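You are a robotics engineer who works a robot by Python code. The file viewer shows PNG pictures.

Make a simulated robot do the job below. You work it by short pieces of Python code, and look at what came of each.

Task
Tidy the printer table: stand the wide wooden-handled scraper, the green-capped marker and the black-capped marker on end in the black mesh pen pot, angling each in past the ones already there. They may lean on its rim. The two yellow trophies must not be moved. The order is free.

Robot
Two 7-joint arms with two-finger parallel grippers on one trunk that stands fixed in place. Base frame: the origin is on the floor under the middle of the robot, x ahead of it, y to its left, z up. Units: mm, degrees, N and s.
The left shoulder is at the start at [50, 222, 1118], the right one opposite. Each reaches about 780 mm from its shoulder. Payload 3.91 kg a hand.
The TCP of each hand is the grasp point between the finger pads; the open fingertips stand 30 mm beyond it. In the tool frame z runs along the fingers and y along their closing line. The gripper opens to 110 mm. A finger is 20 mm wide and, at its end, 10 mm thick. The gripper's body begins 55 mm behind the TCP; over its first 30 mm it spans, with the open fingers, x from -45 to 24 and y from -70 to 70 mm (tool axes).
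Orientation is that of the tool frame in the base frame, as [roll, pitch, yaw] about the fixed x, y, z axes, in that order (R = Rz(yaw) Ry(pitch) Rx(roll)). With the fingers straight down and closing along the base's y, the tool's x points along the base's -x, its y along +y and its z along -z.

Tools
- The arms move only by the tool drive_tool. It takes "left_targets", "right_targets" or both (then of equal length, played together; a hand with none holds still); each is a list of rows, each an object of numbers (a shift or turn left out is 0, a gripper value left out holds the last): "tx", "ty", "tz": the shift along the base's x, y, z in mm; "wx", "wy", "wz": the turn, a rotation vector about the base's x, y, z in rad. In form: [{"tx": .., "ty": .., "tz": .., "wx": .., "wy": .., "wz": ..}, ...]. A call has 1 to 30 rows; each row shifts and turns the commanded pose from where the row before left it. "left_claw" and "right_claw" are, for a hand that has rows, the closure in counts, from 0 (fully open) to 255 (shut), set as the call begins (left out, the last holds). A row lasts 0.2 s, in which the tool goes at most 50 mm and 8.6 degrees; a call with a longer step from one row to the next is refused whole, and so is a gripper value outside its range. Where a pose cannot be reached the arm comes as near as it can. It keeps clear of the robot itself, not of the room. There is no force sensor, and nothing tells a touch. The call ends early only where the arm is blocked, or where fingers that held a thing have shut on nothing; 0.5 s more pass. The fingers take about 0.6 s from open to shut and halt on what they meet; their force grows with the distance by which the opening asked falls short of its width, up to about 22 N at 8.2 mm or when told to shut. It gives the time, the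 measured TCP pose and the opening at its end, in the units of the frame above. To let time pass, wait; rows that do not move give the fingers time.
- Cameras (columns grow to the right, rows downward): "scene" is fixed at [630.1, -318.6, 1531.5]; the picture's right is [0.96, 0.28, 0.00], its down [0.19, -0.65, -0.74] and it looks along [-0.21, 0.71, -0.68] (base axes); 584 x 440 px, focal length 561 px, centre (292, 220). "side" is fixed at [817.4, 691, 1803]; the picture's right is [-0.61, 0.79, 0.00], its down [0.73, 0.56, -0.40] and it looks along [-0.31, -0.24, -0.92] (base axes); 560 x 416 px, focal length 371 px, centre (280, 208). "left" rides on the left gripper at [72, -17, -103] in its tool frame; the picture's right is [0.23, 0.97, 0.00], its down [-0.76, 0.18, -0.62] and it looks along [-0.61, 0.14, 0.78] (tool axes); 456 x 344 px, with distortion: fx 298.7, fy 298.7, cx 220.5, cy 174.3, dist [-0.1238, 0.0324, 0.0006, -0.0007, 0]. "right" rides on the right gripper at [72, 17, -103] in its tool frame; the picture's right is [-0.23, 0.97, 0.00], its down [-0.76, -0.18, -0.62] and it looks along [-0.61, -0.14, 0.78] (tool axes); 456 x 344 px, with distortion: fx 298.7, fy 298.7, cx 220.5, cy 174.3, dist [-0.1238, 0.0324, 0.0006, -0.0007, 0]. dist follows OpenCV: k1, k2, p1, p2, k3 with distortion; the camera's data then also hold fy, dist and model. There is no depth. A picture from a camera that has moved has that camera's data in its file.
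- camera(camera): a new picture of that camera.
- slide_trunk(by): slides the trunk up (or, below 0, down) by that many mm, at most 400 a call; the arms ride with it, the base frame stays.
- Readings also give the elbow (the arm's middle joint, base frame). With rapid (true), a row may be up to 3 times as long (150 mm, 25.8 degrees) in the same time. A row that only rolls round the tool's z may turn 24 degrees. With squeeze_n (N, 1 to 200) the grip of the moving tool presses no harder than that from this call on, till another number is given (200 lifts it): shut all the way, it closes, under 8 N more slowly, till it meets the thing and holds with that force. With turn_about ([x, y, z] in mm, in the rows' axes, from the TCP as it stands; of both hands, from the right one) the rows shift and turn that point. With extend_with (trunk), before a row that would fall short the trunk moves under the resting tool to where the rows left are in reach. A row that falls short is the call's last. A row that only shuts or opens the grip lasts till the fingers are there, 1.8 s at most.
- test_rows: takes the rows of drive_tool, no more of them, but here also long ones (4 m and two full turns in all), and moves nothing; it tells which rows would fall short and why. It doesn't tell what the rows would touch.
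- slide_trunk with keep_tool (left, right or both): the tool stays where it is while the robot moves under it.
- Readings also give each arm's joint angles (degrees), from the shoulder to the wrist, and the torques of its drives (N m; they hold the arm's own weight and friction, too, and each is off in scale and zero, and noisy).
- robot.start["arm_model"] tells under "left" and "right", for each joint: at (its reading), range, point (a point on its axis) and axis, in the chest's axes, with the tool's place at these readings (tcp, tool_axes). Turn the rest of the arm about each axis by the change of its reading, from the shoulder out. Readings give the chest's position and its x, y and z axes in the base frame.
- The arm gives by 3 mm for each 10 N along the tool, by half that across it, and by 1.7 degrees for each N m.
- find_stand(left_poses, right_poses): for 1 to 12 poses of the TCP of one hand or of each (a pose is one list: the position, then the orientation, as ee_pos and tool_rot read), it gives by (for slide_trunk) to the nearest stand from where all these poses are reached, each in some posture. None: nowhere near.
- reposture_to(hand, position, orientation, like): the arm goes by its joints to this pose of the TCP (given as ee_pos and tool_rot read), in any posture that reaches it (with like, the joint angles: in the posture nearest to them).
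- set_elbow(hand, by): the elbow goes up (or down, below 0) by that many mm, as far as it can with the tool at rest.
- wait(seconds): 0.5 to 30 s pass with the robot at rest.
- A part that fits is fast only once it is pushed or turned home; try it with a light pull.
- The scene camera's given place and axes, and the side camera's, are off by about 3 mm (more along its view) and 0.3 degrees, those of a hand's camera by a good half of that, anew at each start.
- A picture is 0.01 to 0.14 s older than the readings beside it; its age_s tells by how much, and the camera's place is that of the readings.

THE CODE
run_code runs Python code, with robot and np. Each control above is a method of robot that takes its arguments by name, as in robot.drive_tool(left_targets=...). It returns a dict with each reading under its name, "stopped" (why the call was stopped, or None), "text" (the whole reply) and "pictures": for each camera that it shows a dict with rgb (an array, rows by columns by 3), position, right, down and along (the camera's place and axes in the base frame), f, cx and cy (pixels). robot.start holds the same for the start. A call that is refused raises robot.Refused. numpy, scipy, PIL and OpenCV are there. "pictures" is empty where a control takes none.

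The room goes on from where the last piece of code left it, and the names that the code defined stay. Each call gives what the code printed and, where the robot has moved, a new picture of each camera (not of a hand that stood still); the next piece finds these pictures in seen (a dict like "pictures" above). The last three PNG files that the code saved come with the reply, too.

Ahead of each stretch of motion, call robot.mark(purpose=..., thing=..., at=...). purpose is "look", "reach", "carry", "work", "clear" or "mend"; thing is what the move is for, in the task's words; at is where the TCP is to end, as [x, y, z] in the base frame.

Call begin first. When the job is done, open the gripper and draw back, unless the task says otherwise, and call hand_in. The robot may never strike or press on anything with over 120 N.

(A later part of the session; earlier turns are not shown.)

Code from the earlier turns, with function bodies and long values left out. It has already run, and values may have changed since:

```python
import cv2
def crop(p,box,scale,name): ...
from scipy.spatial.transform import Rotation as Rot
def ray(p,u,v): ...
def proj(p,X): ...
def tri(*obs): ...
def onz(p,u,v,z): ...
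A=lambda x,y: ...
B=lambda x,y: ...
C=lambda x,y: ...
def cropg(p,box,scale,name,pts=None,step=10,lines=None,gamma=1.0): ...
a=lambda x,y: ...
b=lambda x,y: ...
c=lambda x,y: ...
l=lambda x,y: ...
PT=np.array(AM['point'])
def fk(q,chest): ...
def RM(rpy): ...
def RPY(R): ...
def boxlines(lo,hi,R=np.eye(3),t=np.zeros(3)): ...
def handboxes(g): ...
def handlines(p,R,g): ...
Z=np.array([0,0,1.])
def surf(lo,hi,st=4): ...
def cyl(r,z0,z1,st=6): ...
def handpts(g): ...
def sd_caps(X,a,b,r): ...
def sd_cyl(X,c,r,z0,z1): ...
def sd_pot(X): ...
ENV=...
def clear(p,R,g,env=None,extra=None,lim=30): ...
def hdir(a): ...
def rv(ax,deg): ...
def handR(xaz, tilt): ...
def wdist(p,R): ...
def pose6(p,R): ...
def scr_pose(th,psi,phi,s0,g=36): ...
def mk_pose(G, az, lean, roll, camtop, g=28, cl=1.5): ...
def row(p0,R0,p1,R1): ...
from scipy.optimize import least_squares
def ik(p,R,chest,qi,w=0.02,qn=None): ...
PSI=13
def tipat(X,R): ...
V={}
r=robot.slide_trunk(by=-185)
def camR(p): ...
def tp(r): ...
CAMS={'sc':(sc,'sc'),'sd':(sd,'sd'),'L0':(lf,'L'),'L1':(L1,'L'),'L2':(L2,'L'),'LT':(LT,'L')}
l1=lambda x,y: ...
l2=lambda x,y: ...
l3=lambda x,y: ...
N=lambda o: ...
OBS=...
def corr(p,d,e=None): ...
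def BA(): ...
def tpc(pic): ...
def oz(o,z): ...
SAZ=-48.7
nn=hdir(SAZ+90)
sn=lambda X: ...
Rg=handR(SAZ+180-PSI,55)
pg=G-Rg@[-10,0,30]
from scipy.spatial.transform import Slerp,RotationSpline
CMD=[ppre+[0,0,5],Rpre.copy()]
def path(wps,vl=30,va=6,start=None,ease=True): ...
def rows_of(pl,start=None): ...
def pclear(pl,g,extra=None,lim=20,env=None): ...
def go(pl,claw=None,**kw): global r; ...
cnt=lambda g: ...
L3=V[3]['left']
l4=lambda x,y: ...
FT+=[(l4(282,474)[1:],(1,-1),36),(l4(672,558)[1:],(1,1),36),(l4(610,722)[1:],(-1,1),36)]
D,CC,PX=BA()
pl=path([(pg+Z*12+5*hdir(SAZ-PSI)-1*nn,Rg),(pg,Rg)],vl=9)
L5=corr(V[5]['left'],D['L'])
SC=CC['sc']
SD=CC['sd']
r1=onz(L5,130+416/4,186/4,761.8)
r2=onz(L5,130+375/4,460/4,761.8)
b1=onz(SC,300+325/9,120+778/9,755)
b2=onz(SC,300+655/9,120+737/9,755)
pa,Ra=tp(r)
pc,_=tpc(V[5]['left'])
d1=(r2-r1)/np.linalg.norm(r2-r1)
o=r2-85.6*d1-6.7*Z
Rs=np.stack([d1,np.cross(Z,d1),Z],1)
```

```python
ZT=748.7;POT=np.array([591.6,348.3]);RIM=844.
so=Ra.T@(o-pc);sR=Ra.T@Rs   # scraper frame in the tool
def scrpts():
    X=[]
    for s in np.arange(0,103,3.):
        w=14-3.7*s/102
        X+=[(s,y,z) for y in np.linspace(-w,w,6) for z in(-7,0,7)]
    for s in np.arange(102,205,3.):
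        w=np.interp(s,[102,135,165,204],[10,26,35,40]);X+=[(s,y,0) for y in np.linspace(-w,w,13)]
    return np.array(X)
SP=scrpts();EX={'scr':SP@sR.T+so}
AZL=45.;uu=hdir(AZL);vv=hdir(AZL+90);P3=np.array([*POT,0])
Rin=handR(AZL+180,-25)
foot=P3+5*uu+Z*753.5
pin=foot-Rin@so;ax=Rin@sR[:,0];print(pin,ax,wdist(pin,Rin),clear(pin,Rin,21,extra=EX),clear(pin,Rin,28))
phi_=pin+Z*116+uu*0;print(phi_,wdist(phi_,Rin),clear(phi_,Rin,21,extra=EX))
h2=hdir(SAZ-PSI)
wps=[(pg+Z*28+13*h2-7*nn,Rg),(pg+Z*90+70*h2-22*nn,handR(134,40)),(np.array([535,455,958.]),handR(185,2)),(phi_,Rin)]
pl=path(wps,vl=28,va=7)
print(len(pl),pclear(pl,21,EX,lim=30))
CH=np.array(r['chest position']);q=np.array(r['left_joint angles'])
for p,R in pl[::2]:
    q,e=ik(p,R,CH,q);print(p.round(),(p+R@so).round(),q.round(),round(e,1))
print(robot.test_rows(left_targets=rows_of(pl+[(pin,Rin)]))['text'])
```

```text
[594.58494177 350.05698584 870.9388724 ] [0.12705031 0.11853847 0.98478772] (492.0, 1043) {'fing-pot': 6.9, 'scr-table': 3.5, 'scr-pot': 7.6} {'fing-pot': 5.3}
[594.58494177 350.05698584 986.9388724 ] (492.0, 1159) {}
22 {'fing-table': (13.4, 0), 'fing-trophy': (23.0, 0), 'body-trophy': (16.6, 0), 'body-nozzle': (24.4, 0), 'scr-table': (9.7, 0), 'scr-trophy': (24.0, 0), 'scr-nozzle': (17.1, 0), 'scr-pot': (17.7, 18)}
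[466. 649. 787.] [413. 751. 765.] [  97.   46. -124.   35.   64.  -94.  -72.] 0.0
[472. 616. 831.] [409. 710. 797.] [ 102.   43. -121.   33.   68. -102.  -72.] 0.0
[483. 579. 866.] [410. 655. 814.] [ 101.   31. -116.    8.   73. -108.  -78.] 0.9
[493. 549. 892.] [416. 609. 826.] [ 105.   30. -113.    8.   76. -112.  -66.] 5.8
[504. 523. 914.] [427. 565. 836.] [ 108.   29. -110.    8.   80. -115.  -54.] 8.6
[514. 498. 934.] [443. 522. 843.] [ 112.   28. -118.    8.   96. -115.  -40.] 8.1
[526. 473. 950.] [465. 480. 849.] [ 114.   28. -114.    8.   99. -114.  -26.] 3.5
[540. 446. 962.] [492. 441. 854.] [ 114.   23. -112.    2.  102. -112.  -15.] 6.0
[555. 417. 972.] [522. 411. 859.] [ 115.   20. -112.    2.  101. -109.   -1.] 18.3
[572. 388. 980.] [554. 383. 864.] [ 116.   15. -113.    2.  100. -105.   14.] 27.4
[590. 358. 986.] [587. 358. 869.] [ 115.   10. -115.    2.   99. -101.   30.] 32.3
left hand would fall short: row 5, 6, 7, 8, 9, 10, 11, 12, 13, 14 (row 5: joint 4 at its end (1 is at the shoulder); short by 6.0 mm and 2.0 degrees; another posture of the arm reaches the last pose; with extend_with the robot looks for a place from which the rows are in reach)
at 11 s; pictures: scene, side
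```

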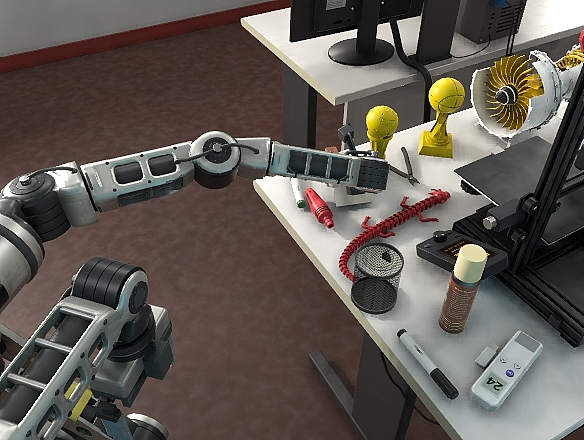

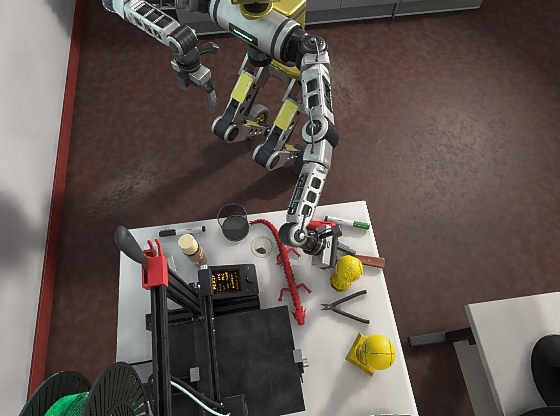

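```python
def w3(p,R): return round(float(np.linalg.norm(p-190*R[:,2]-(CH+PT[1]))))
def show(pl,pt=None,st=2):
    q=np.array(r['left_joint angles'])
    for i,(p,R) in enumerate(pl):
        q[3]=max(q[3],20);q,e=ik(p,R,CH,q)
        if i%st==0 or i==len(pl)-1: print(i,p.round(),(p+R@pt).round() if pt is not None else '',w3(p,R),q.round(),round(e,1))
wps=[(pg+Z*28+13*h2-11*nn,Rg),(pg+Z*92+62*h2-42*nn,handR(126,36)),(np.array([520,452,962.]),handR(168,-8)),(phi_,Rin)]
pl=path(wps,vl=28,va=7)
print(len(pl),pclear(pl,21,EX,lim=30));show(pl,so)
print(robot.test_rows(left_targets=rows_of(pl+[(pin,Rin)]))['text'])
```

```text
23 {'fing-table': (13.0, 0), 'fing-trophy': (24.5, 0), 'body-trophy': (17.7, 0), 'body-nozzle': (23.1, 0), 'scr-table': (9.3, 0), 'scr-trophy': (25.5, 0), 'scr-nozzle': (15.4, 0), 'scr-pot': (19.0, 18)}
0 [465. 648. 787.] [411. 750. 765.] 569 [  97.   46. -124.   37.   64.  -94.  -72.] 0.0
2 [464. 613. 830.] [407. 709. 794.] 556 [ 106.   49. -121.   45.   67. -103.  -69.] 0.0
4 [464. 574. 867.] [405. 657. 809.] 552 [ 112.   50. -116.   47.   74. -110.  -66.] 0.0
6 [469. 542. 895.] [408. 610. 821.] 552 [ 115.   50. -111.   47.   79. -114.  -55.] 0.0
8 [481. 514. 921.] [423. 564. 831.] 555 [ 117.   49. -106.   46.   85. -115.  -44.] 0.0
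10 [497. 488. 942.] [447. 520. 841.] 557 [ 118.   48. -102.   45.   90. -113.  -32.] 0.0
12 [514. 462. 958.] [476. 477. 847.] 552 [ 119.   49.  -97.   48.   94. -109.  -18.] 0.0
14 [529. 437. 967.] [501. 442. 853.] 540 [ 119.   50.  -96.   54.   95. -104.   -0.] 0.0
16 [545. 413. 975.] [524. 414. 860.] 533 [ 120.   48.  -96.   57.   92. -101.   17.] 0.0
18 [562. 389. 982.] [549. 389. 865.] 531 [120.  44. -97.  58.  89. -99.  34.] 0.0
20 [580. 366. 986.] [575. 367. 869.] 534 [120.  38. -99.  57.  85. -98.  49.] 0.0
22 [595. 350. 987.] [595. 352. 869.] 541 [ 119.   34. -100.   53.   83.  -98.   60.] 0.0
every row is in reach
at 11 s; pictures: scene, side
```

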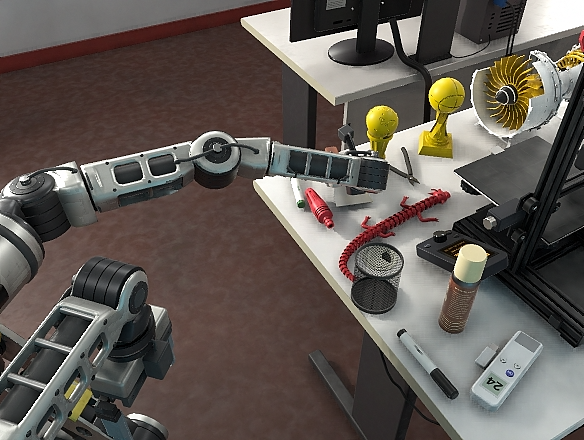

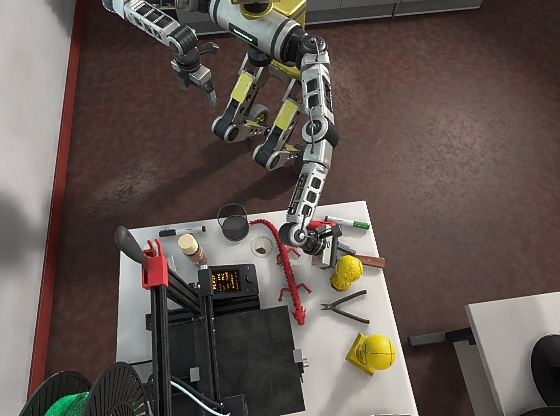

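```python
robot.mark(purpose="carry",thing="wide wooden-handled scraper",at=[float(v) for v in pin.round()])
def shift(a_,b_,box,m=20):
    x0,y0,x1,y1=box;T=a_['rgb'][y0:y1,x0:x1];I=b_['rgb'][max(0,y0-m):y1+m,x0-m:x1+m]
    res=cv2.matchTemplate(np.ascontiguousarray(I),np.ascontiguousarray(T),cv2.TM_CCOEFF_NORMED);_,mx,_,loc=cv2.minMaxLoc(res)
    return loc[0]-m,loc[1]-(y0-max(0,y0-m)),round(mx,2)
go(pl[:2],squeeze_n=200)
im=robot.camera(camera='left')['pictures']['left']
s1=shift(V[5]['left'],im,(223,36,245,58));s2=shift(V[5]['left'],im,(213,104,235,126));print(s1,s2)
if max(abs(s1[0]),abs(s1[1]),abs(s2[0]),abs(s2[1]))<=3 and r['left_finger_gap']>19:
    go(pl[2:])
```

```text
t 12.0 stopped None pos [464.5 631.9 811.6] err [ 0.4 -0.2  2.5] [-0.2  -0.    0.18] gap 21.1 q [101.7, 47.7, -123.0, 42.2, 63.4, -98.9, -70.3] tau [12.69, -3.51, 3.21, -1.99, -0.84, -0.36, -0.02] chest [0.9, -0.1, 933.8]
(0, 0, 1.0) (0, 0, 1.0)
t 16.5 stopped None pos [594.9 350.7 986.5] err [ 0.3  0.6 -0.4] [ 0.15 -0.28  0.06] gap 20.9 q [119.1, 33.5, -99.5, 53.5, 82.5, -98.1, 60.2] tau [15.25, -2.94, 4.26, -0.85, -0.63, 0.16, 0.01] chest [-0.1, -0.3, 933.4]
at 16 s; pictures: scene, left, side
```

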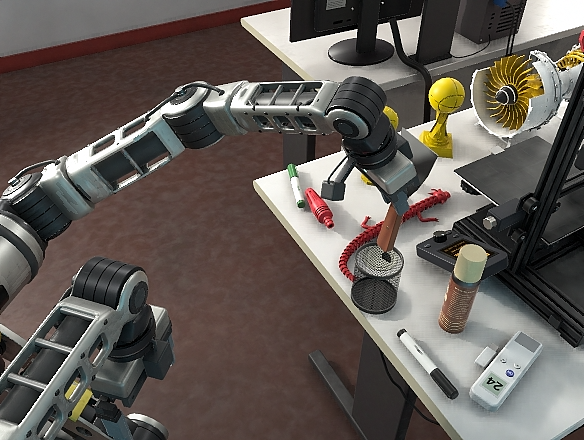

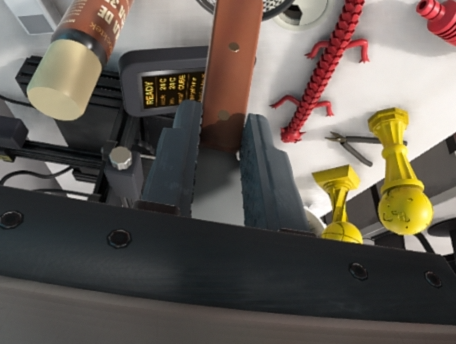

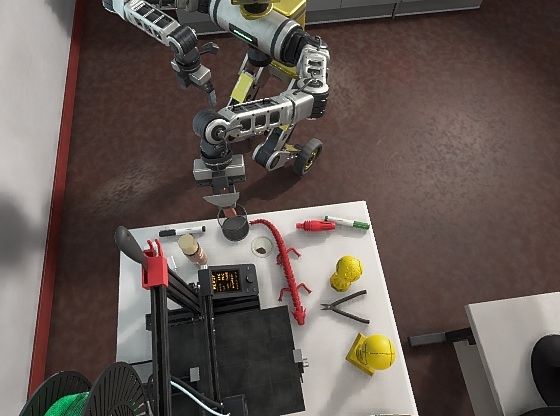

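```python
V[6]=dict(seen);V[6]['r']=r
def cams(s): return corr(s['scene'],D['sc']),corr(s['side'],D['sd']),(corr(s['left'],D['L']) if 'left' in s else None)
def circ(c,rad,z): th=np.linspace(0,2*np.pi,40);return np.stack([c[0]+rad*np.cos(th),c[1]+rad*np.sin(th),z+0*th],1)
def scrlines(o,R):
    out=[np.array([(0,-13,z),(102,-10,z),(102,10,z),(0,13,z),(0,-13,z)]) for z in(-6.7,6.7)]
    out.append(np.array([(102,-10,0),(135,-26,0),(165,-35,0),(204,-40,0),(204,40,0),(165,35,0),(135,26,0),(102,10,0)]))
    return [L@R.T+o for L in out]
p,R=tp(r);s_,d_,l_=cams(seen)
Ls=scrlines(p+R@so,R@sR)+[circ(POT,38,843),circ(POT,41.5,843)]
cropg(s_,(335,120,455,320),5.5,'a.png',lines=Ls,gamma=0.7)
cropg(d_,(190,170,270,250),12,'b.png',lines=Ls,gamma=0.7)
cropg(l_,(170,0,400,170),4.5,'c.png',lines=Ls[-2:],gamma=0.7,step=20,pts=[PX['plier'],PX['pltip']])
```

```text
at 16 s; pictures: a.png, b.png, c.png
```

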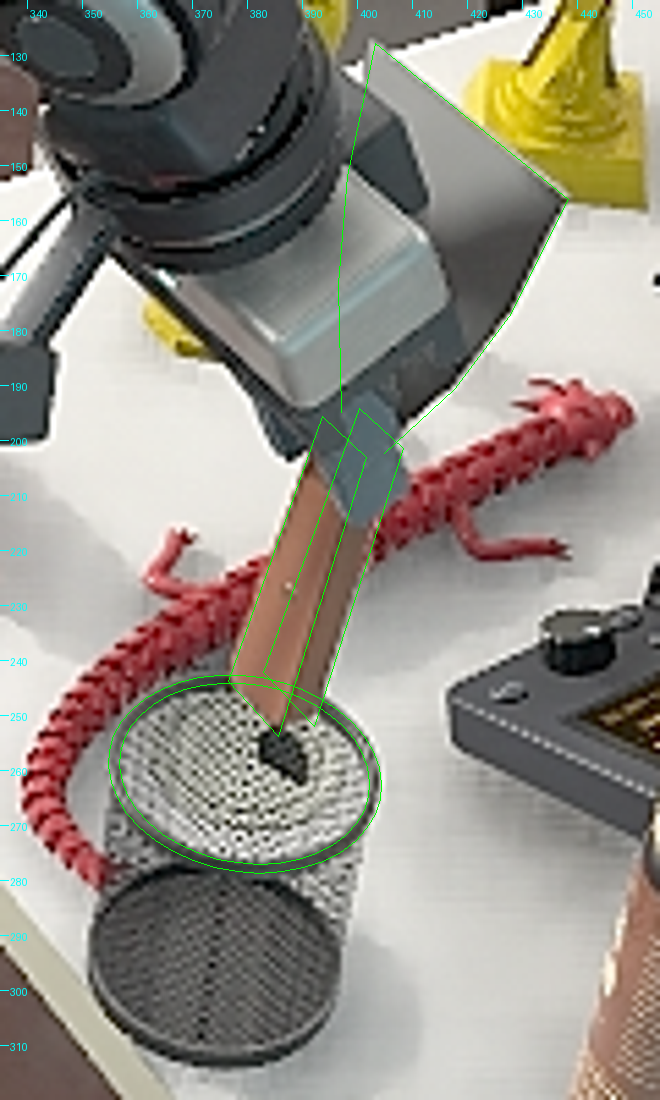

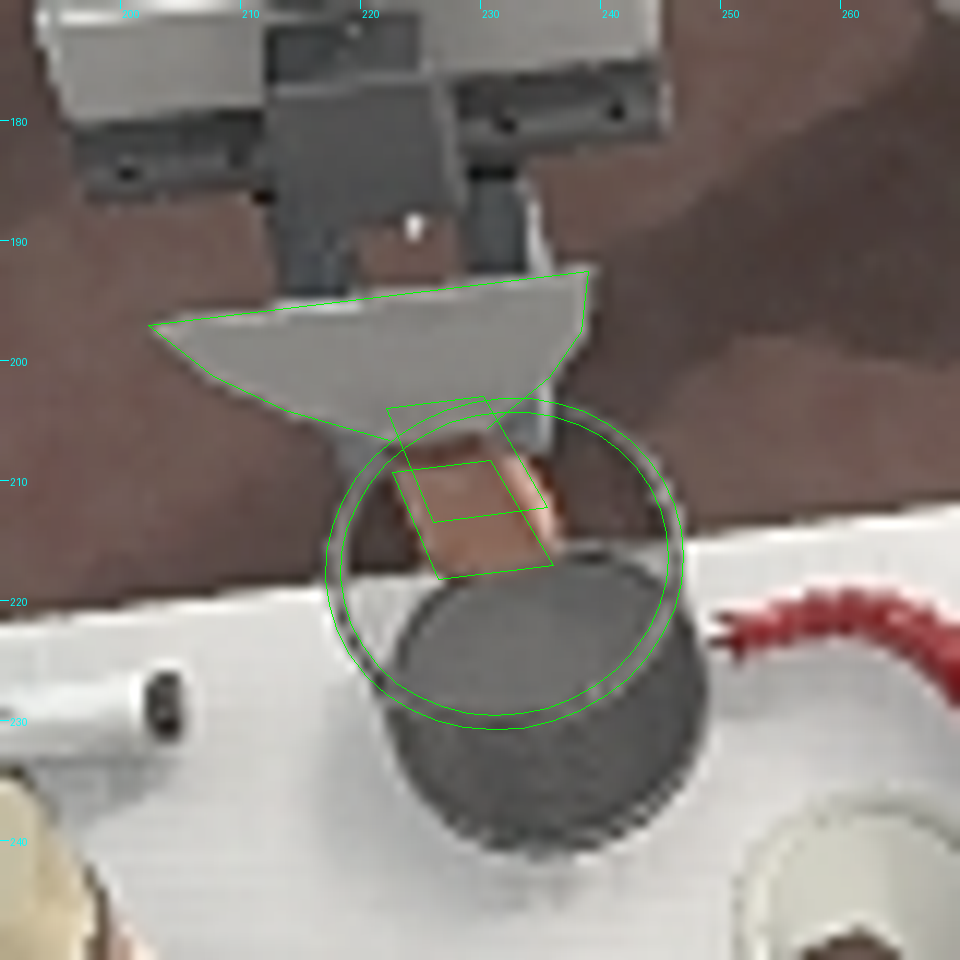

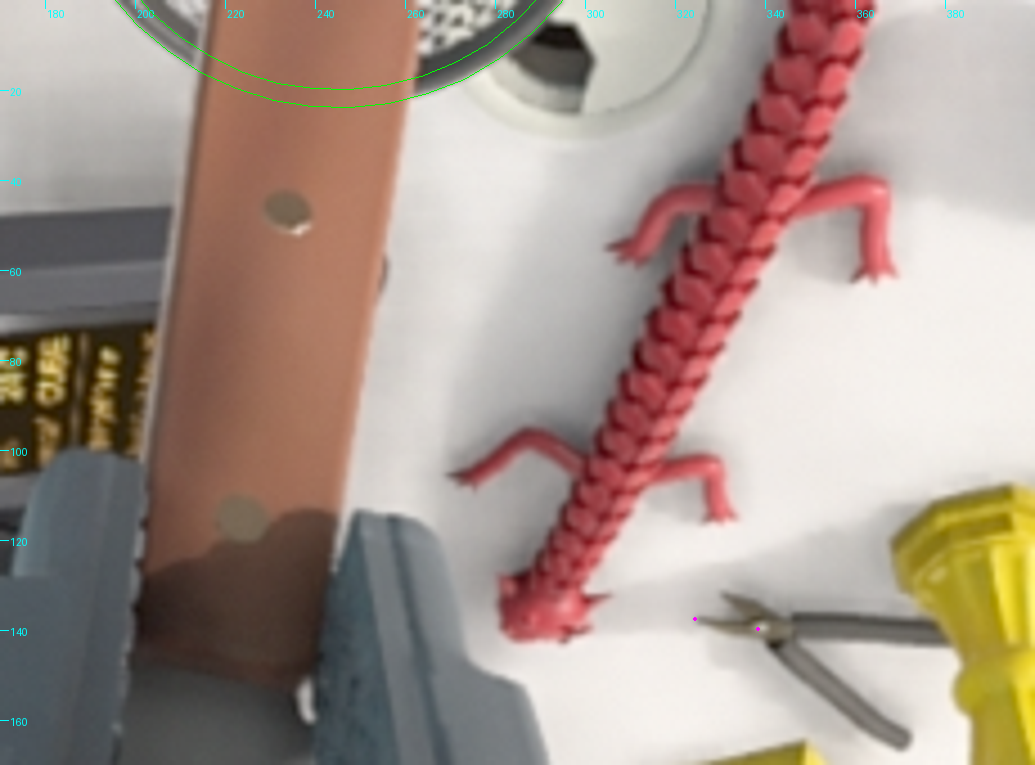

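```python
pin=P3+5*uu+Z*751-Rin@so
pl=path([(pin+Z*10,Rin)],vl=22)+[(pin+Z*4,Rin),(pin,Rin)]
print(pclear(pl,21,EX),clear(pin,Rin,29))
go(pl)
def snap(*names): return {k:robot.camera(camera=k)['pictures'][k] for k in names or('scene','side','left')}
s_,d_,l_=cams(snap());p,R=tp(r)
Ls=scrlines(p+R@so,R@sR)+[circ(POT,38,843),circ(POT,41.5,843)]
cropg(s_,(335,180,435,320),7.5,'a.png',lines=Ls,gamma=0.6)
cropg(d_,(195,175,275,255),12,'b.png',lines=Ls[-2:],gamma=0.7)
```

```text
{'scr-pot': (7.2, 7), 'fing-pot': (5.5, 7), 'scr-table': (1.0, 7)} {'fing-pot': 3.2}
t 18.3 stopped None pos [593.6 351.  869.3] err [-1.   0.9  0.9] [0.2  0.06 0.28] gap 20.9 q [109.3, 41.4, -101.9, 69.0, 79.2, -88.2, 71.0] tau [11.86, -3.08, 4.74, -0.4, -0.21, 0.19, 0.08] chest [-0.5, -0.4, 933.3]
at 18 s; pictures: scene, left, side, a.png, b.png
```

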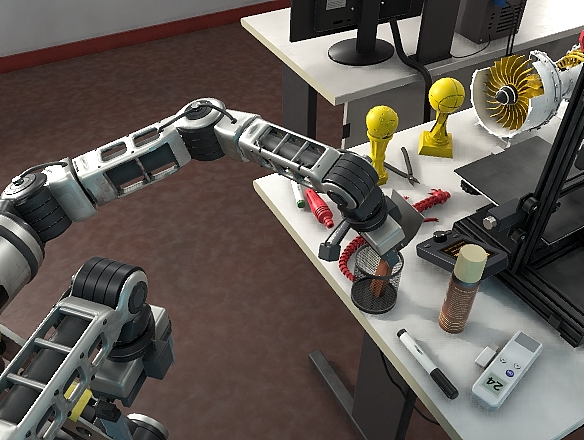

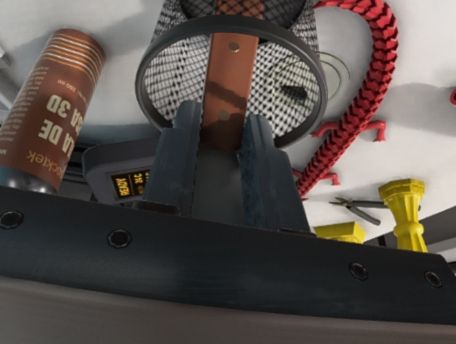

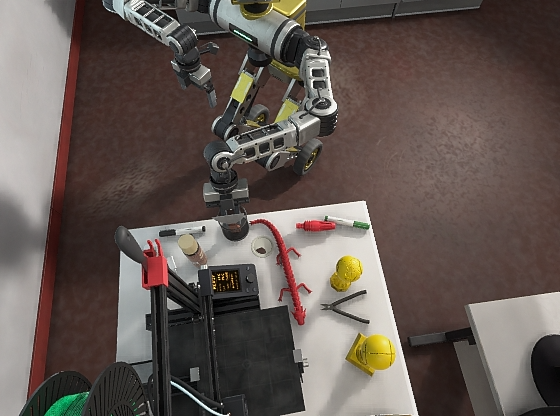

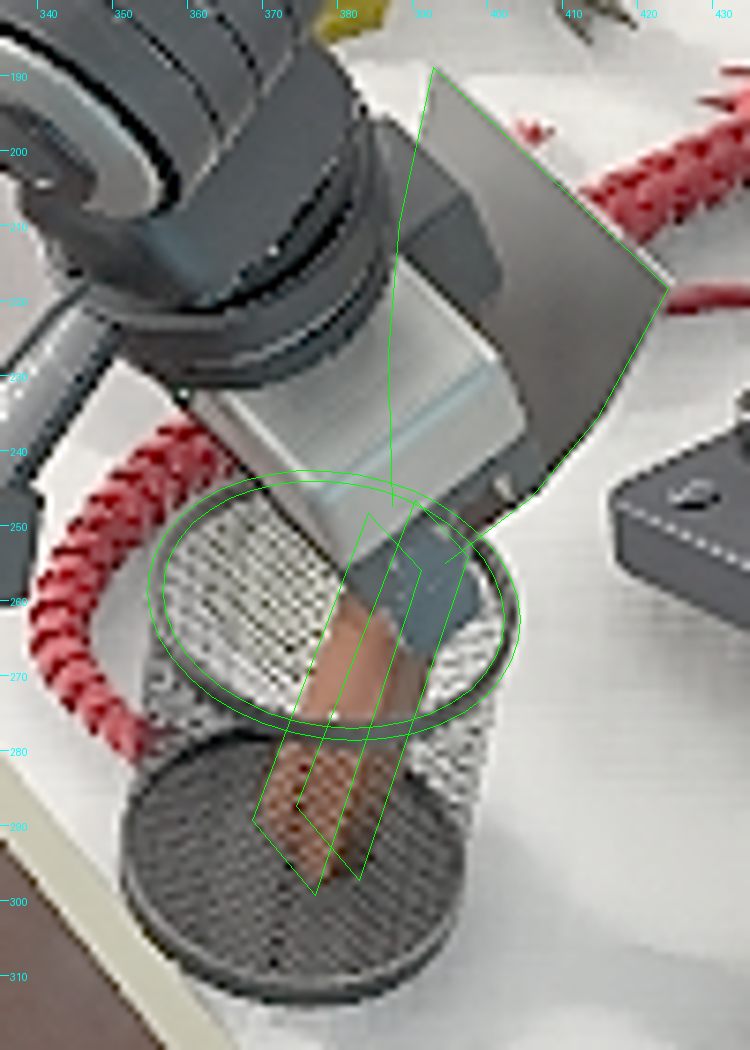

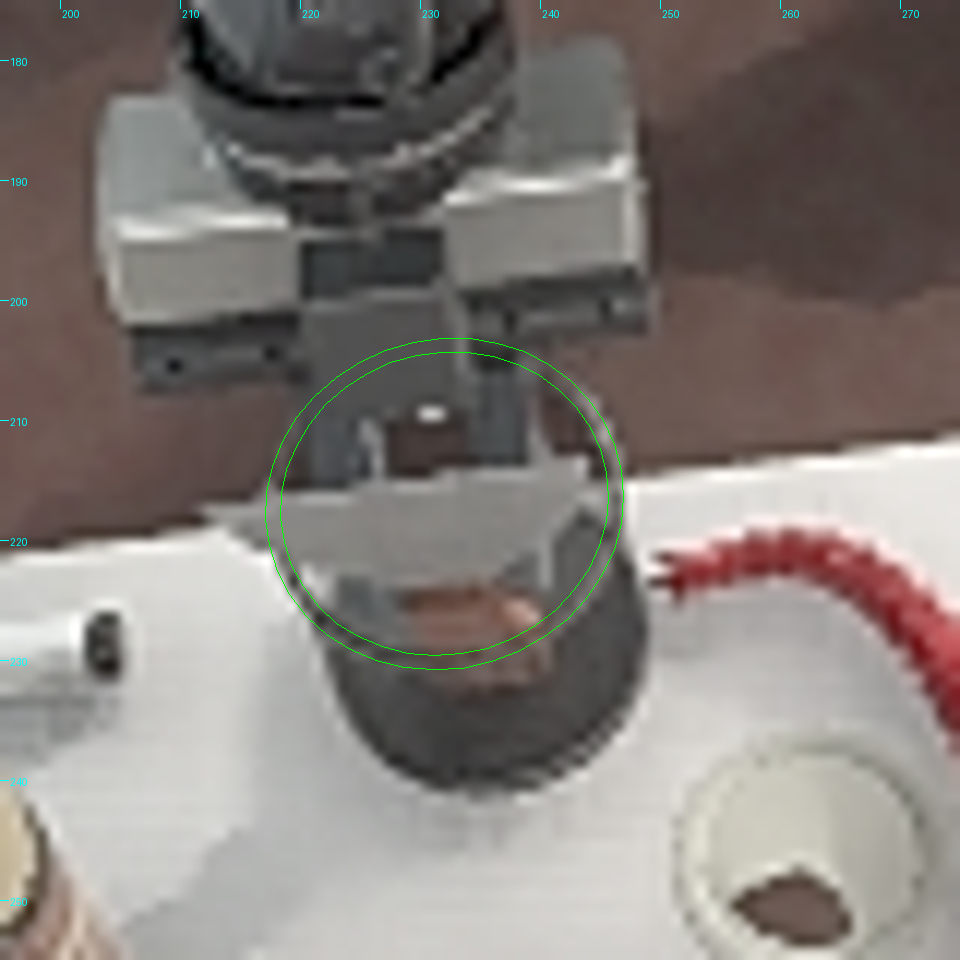

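```python
V[7]=dict(seen);V[7]['r']=r
pback=pin-45*Rin[:,2]-10*uu
robot.mark(purpose="clear",thing="wide wooden-handled scraper",at=[float(v) for v in pback.round()])
go([tuple(CMD)],cnt(28))
s_,d_,l_=cams(snap())
cropg(s_,(335,180,445,320),7.5,'a.png',lines=Ls,gamma=0.6)
cropg(d_,(195,175,275,255),12,'b.png',lines=Ls[-2:],gamma=0.7)
cropg(l_,(110,0,350,220),4,'c.png',lines=Ls[-2:],gamma=0.7,step=20)
```

```text
t 18.8 stopped None pos [593.7 350.5 869.7] err [-0.9  0.4  1.3] [-0.13 -0.13  0.12] gap 27.9 q [109.1, 41.8, -101.8, 69.4, 79.2, -87.9, 71.2] tau [13.25, -1.65, 5.54, -1.42, -0.5, 0.16, -0.05] chest [-0.2, -0.3, 933.1]
at 19 s; pictures: scene, left, side, a.png, b.png, c.png
```

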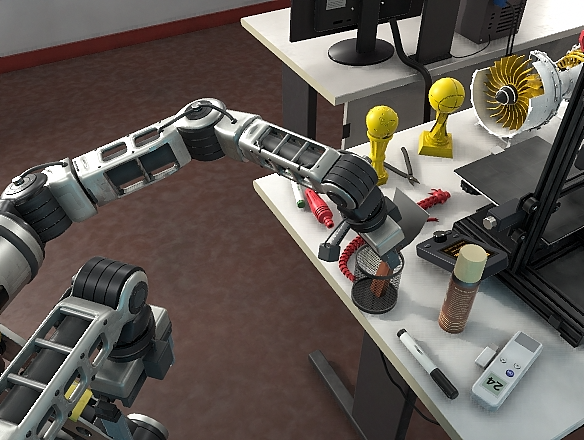

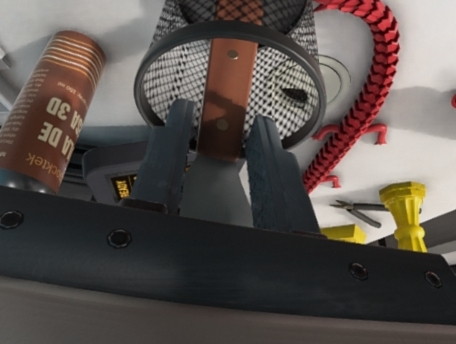

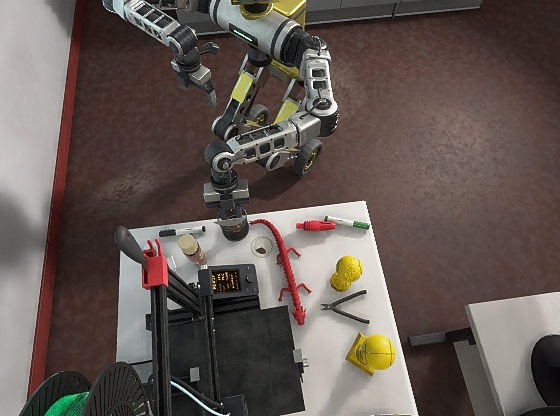

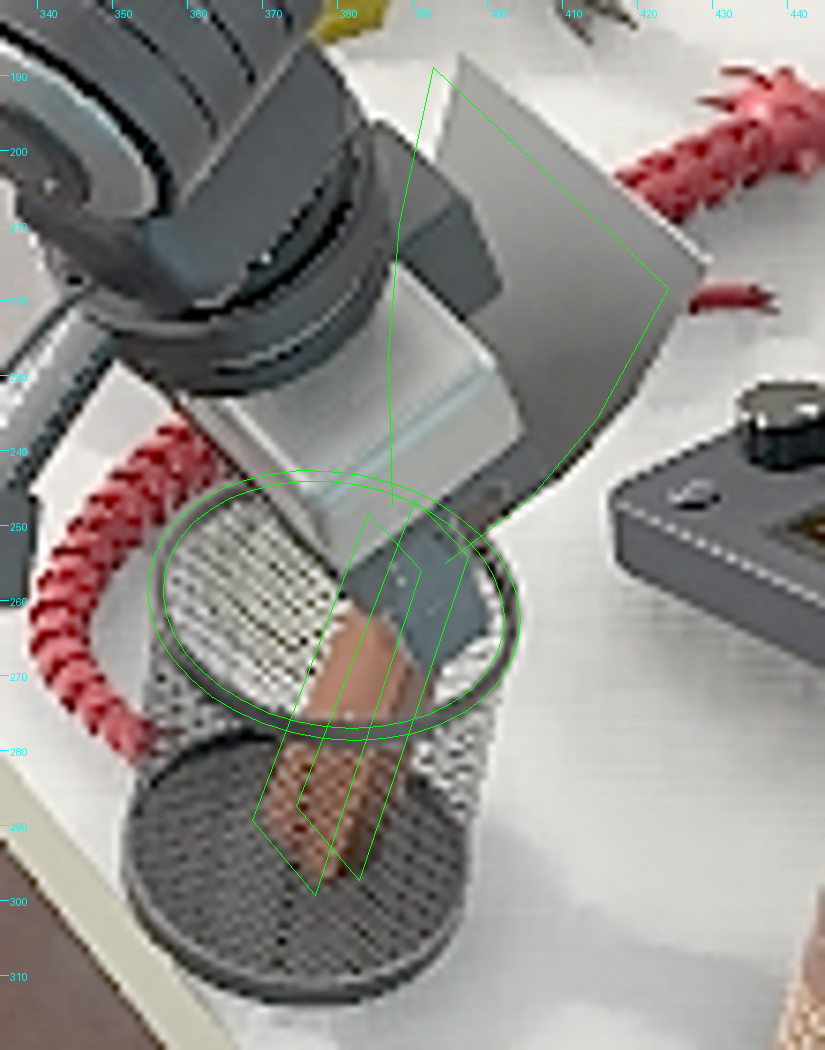

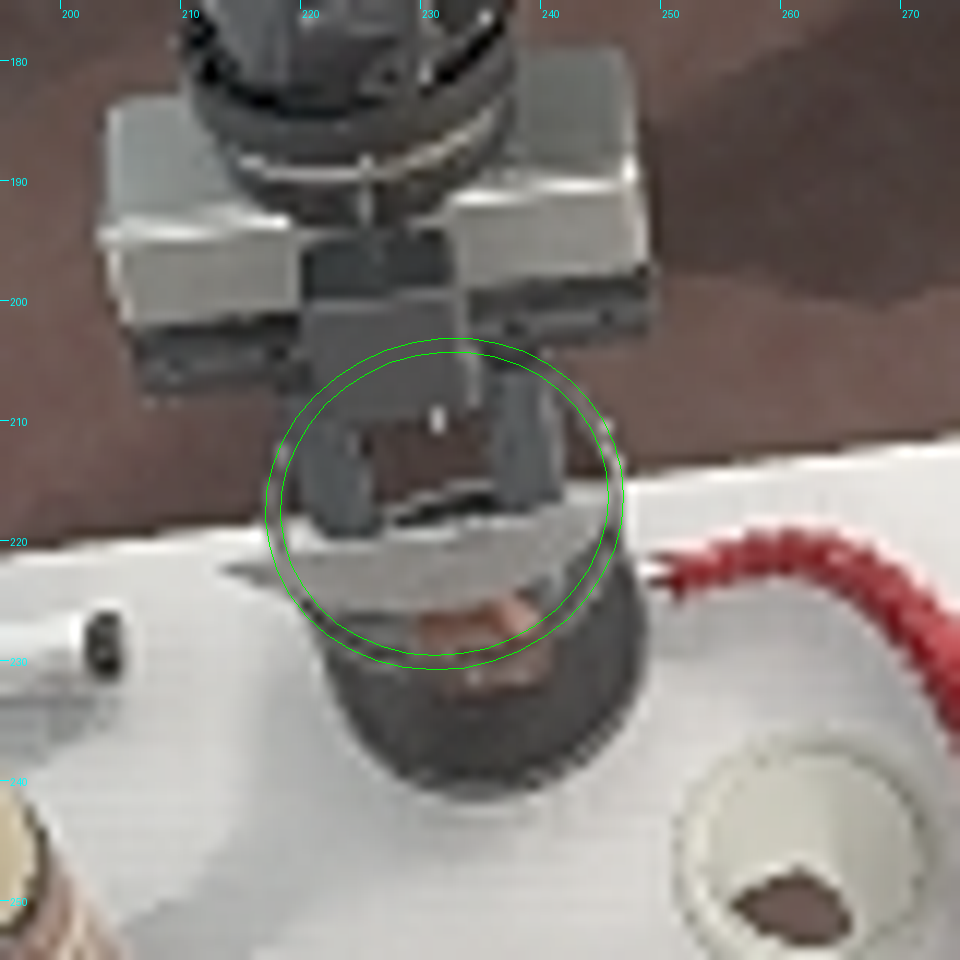

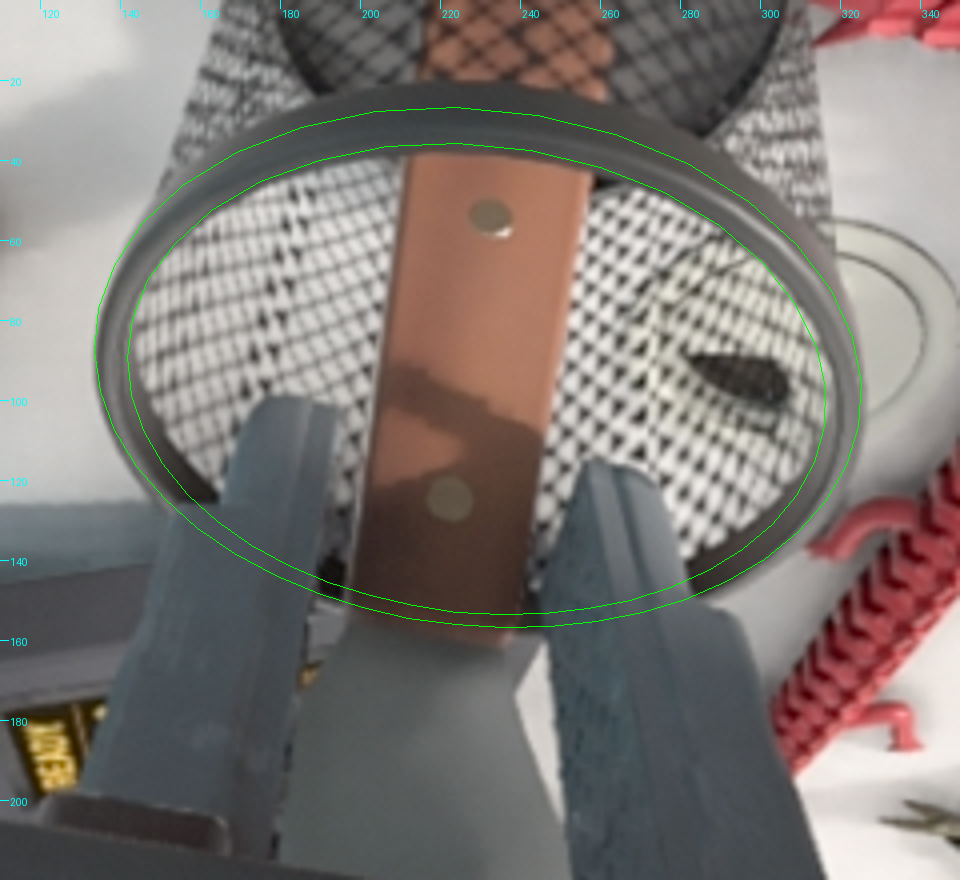

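```python
V[8]=dict(seen);V[8]['r']=r
def fitscr(obs,o0,R0_):
    def f(x):
        R=Rot.from_rotvec(x[3:]).as_matrix()@R0_
        return np.concatenate([proj(cm,o0+x[:3]+R@np.array(X,float))[0]-uv for cm,uv,X in obs]+[x[:3]*0.05])
    o_=least_squares(f,np.zeros(6));print(o_.fun.round(1));return o0+o_.x[:3],Rot.from_rotvec(o_.x[3:]).as_matrix()@R0_
oS,RS=fitscr([(s_,(335+461/7.5,180+54/7.5),(204,40,0)),(s_,(335+708/7.5,180+262/7.5),(204,-40,0)),(d_,(195+218/12,175+570/12),(204,-40,0)),(l_,(110+490/4,217/4),(43.1,0,6.7)),(l_,(110+450/4,498/4),(85.6,0,6.7))],pin+Rin@so,Rin@sR)
uvz=lambda X:np.array([(X-P3)@uu,(X-P3)@vv,X[2]]).round(1)
print(uvz(oS),uvz(oS+RS[:,0]*94),np.degrees(np.arccos(RS[2,0])))
from scipy.spatial import cKDTree
_t=cKDTree(SP@RS.T+oS);ENV['scraper']=lambda X:_t.query(X)[0]
cropg(SC,(385,320,475,410),11,'a.png',gamma=0.7)
cropg(SD,(150,215,215,250),16,'b.png',gamma=0.8)
```

```text
[ 0.  -0.3  0.3  0.1  0.3 -0.3  0.   0.1 -0.1 -0.2  0.   0.1  0.1]
[6.700e+00 7.000e-01 7.527e+02] [ 27.5   1.7 844.4] 12.784335774925022
at 19 s; pictures: a.png, b.png
```

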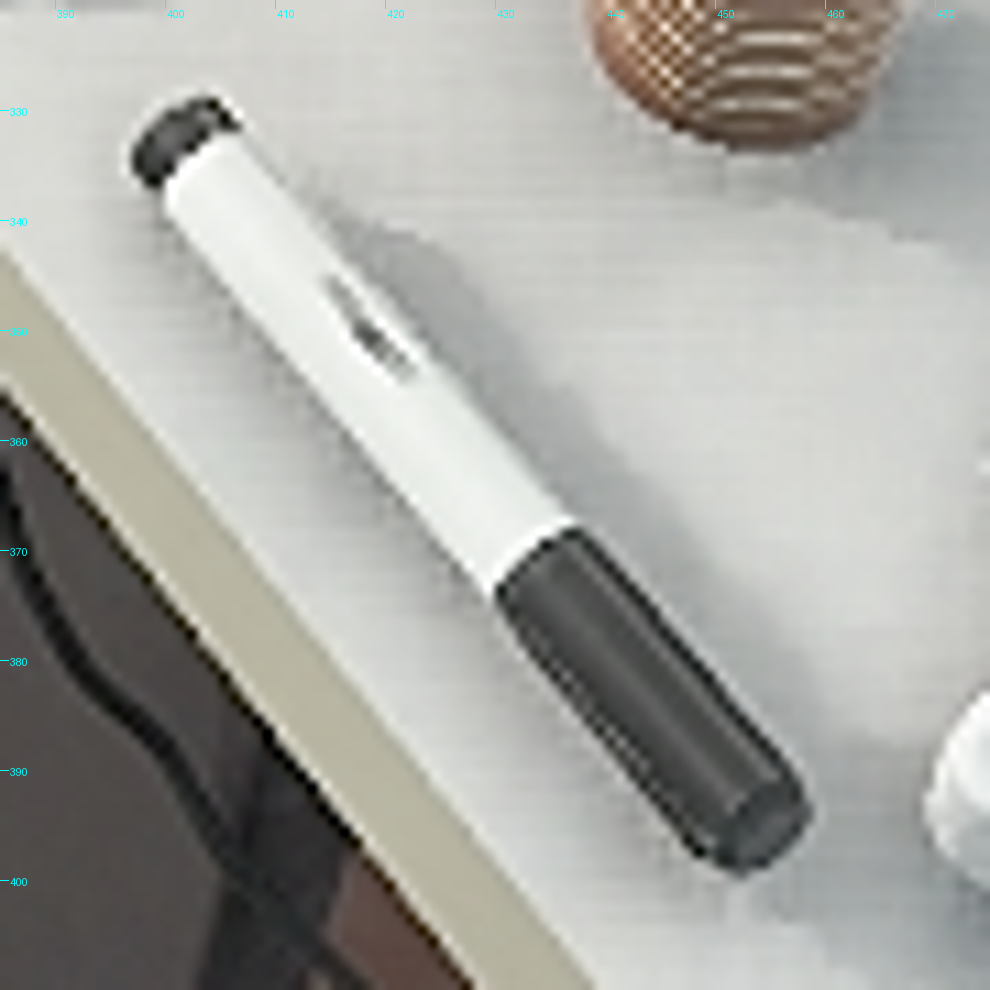

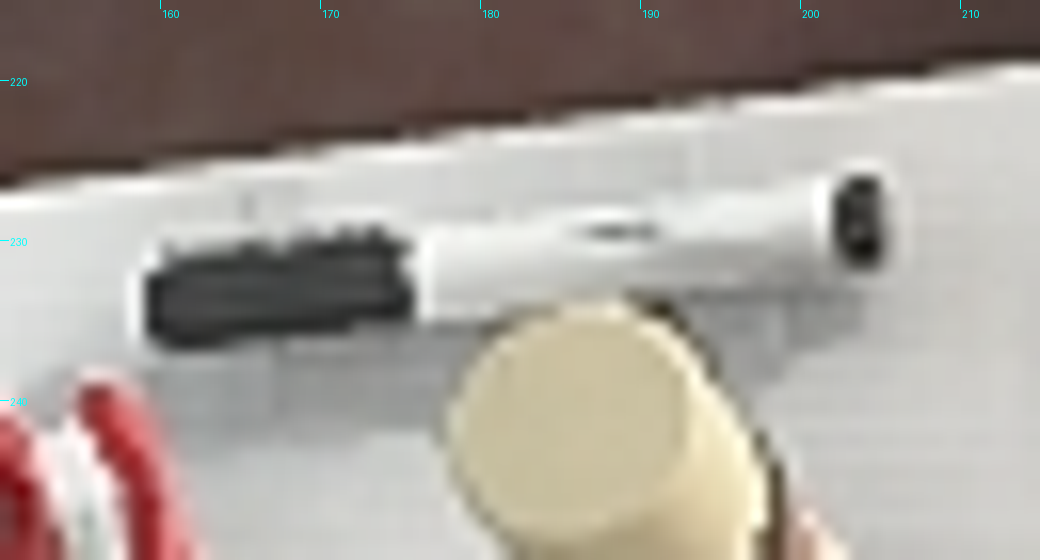

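```python
e=lambda x,y:(SC,385+x/11,320+y/11)
f_=lambda x,y:(SD,150+x/16,215+y/16)
print(tri(e(201,160),f_(845,222)),tri(e(540,566),f_(420,275)),tri(e(768,828),f_(150,303)),tri(e(370,330),f_(615,231)))
ZT=749.
m1=onz(*e(201,160),757.7);m2=onz(*e(540,566),758.5);m3=onz(*e(768,828),759)
print(m1,m2,m3,np.linalg.norm(onz(*e(160,192),757.7)-onz(*e(243,128),757.7)))
BAZ=np.degrees(np.arctan2(*(m3-m1)[1::-1]));BB=m1-6.5*hdir(BAZ);BC=m3;print(BAZ,BB,np.linalg.norm(BC-BB))
SH=(CH+PT[1])[:2]
for s,lean,roll in((33,14,4),(33,15,3),(30,13,4),(28,12,4),(30,14,3),(28,13,3)):
    p,R,t=mk_pose(BB+hdir(BAZ)*s,BAZ+180,lean,-roll,0,cl=0.5);print(s,lean,roll,round(t,1),w3(p,R),clear(p,R,28,lim=30))
pb,Rb,t=mk_pose(BB+hdir(BAZ)*30,BAZ+180,14,-4,0,cl=0.5)
bh=hdir(BAZ)
pbn=pb+Z*28-10*uu;print(w3(pb,Rb),w3(pbn,Rb),clear(pbn,Rb,28))
wps=[(pback,Rin),(P3-52*uu-50*vv+Z*915,handR(262,-10)),(pb+Z*80-35*uu-10*bh,rv(uu,0)@Slerp([0,1],Rot.from_matrix([handR(262,-10),Rb]))(0.85).as_matrix()),(pbn,Rb)]
pl=path(wps,vl=28,va=7.5)
print(len(pl),pclear(pl,28,lim=30));show(pl+[(pb,Rb)])
print(robot.test_rows(left_targets=rows_of(pl+[(pb,Rb)]))['text'])
```

```text
(array([654.2, 273.7, 757.1]), [0.2, 0.2]) (array([710.6, 217.6, 756.2]), [0.1, 0.1]) (array([745.2, 182.9, 758.7]), [0.2, 0.2]) (array([682.5, 244.3, 765.1]), [0.6, 0.6])
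[654.  273.2 757.7] [710.5 216.1 758.5] [744.9 182.8 759. ] 18.582787734890555
-44.84198666780521 [649.39114779 277.78350099 757.7       ] 134.70522005622564
33 14 4 4.2 579 {'fing-table': 0.5, 'body-can': 18.4, 'block-pot': 14.4}
33 15 3 4.5 579 {'fing-table': 0.5, 'body-can': 16.9, 'block-pot': 12.7, 'wrist-pot': 29.1}
30 13 4 4.4 579 {'fing-table': 0.5, 'body-can': 18.4, 'block-pot': 13.3}
28 12 4 4.6 580 {'fing-table': 0.5, 'body-can': 18.4, 'block-pot': 13.1}
30 14 3 4.7 580 {'fing-table': 0.5, 'body-can': 16.9, 'block-pot': 11.5, 'wrist-pot': 29.5}
28 13 3 4.8 581 {'fing-table': 0.5, 'body-can': 16.9, 'block-pot': 11.3}
577 571 {'fing-table': 28.5, 'body-can': 28.4, 'block-pot': 20.1}
17 {'fing-pot': (15.8, 0), 'fing-scraper': (9.3, 0), 'fing-table': (28.5, 16), 'body-can': (28.4, 16), 'block-pot': (20.1, 16)}
0 [587. 344. 883.]  499 [ 111.   42. -101.   71.   80.  -90.   72.] 0.0
2 [574. 322. 911.]  500 [ 114.   40. -100.   71.   83.  -96.   78.] 0.0
4 [579. 301. 914.]  525 [ 112.   33.  -99.   61.   87. -101.   88.] 0.0
6 [587. 282. 915.]  552 [ 111.   26.  -98.   48.   91. -105.   96.] 0.0
8 [596. 267. 913.]  564 [ 109.   22.  -96.   40.   93. -105.  107.] 0.0
10 [607. 254. 900.]  565 [ 107.   22.  -94.   39.   95. -101.  121.] 0.0
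12 [622. 244. 880.]  564 [105.  23. -92.  40.  97. -94. 135.] 0.0
14 [639. 243. 851.]  564 [101.  24. -92.  40.  97. -88. 146.] 0.0
16 [658. 253. 811.]  571 [ 97.  22. -91.  35.  97. -82. 147.] 0.0
17 [665. 260. 783.]  577 [ 94.  21. -91.  29.  97. -79. 143.] 0.0
every row is in reach
at 19 s; pictures: scene, side
```

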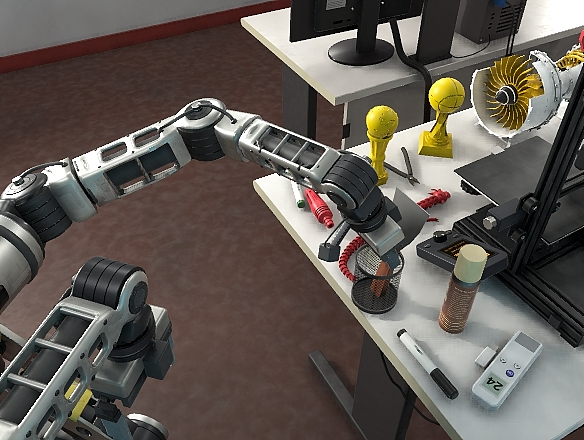

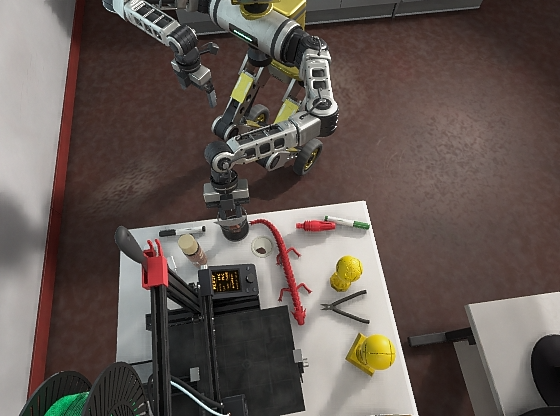

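```python
go(pl[:2])
robot.mark(purpose="reach",thing="black-capped marker",at=[float(v) for v in pb.round()])
go(pl[2:])
s_,d_,l_=cams(snap())
def mklines(a_,b_,rad,cam):
    ax=(b_-a_)/np.linalg.norm(b_-a_);n_=np.cross(ax,cam['position']-a_);n_/=np.linalg.norm(n_)
    return [np.array([a_+rad*n_,b_+rad*n_,b_-rad*n_,a_-rad*n_,a_+rad*n_])]
cropg(l_,(130,0,350,220),5,'a.png',lines=mklines(BB,BC,8.7,l_),gamma=0.8,step=20)
cropg(s_,(335,160,505,400),4.5,'b.png',lines=handlines(*tp(r),28)+scrlines(oS,RS),gamma=0.6)
print(tpc(robot.camera(camera='left')['pictures']['left'])[0]-CMD[0])
```

```text
t 19.7 stopped None pos [575.6 333.5 907.5] err [0.5 0.5 0.9] [-0.19 -0.19  0.17] gap 27.9 q [114.3, 41.9, -101.8, 73.3, 81.7, -92.7, 73.5] tau [13.13, -3.05, 5.75, -1.25, -0.45, -0.06, -0.06] chest [-0.3, 0.0, 933.5]
t 23.3 stopped None pos [657.  254.7 810.9] err [-0.9  2.   0.3] [ 0.1  -0.01  0.26] gap 27.9 q [96.2, 22.3, -90.5, 34.0, 96.0, -82.0, 146.6] tau [16.8, -0.59, 3.79, -0.26, -0.01, 0.06, -0.05] chest [-0.3, -0.1, 933.7]
[-0.70816509  2.24392115  0.03462282]
at 23 s; pictures: scene, left, side, a.png, b.png
```

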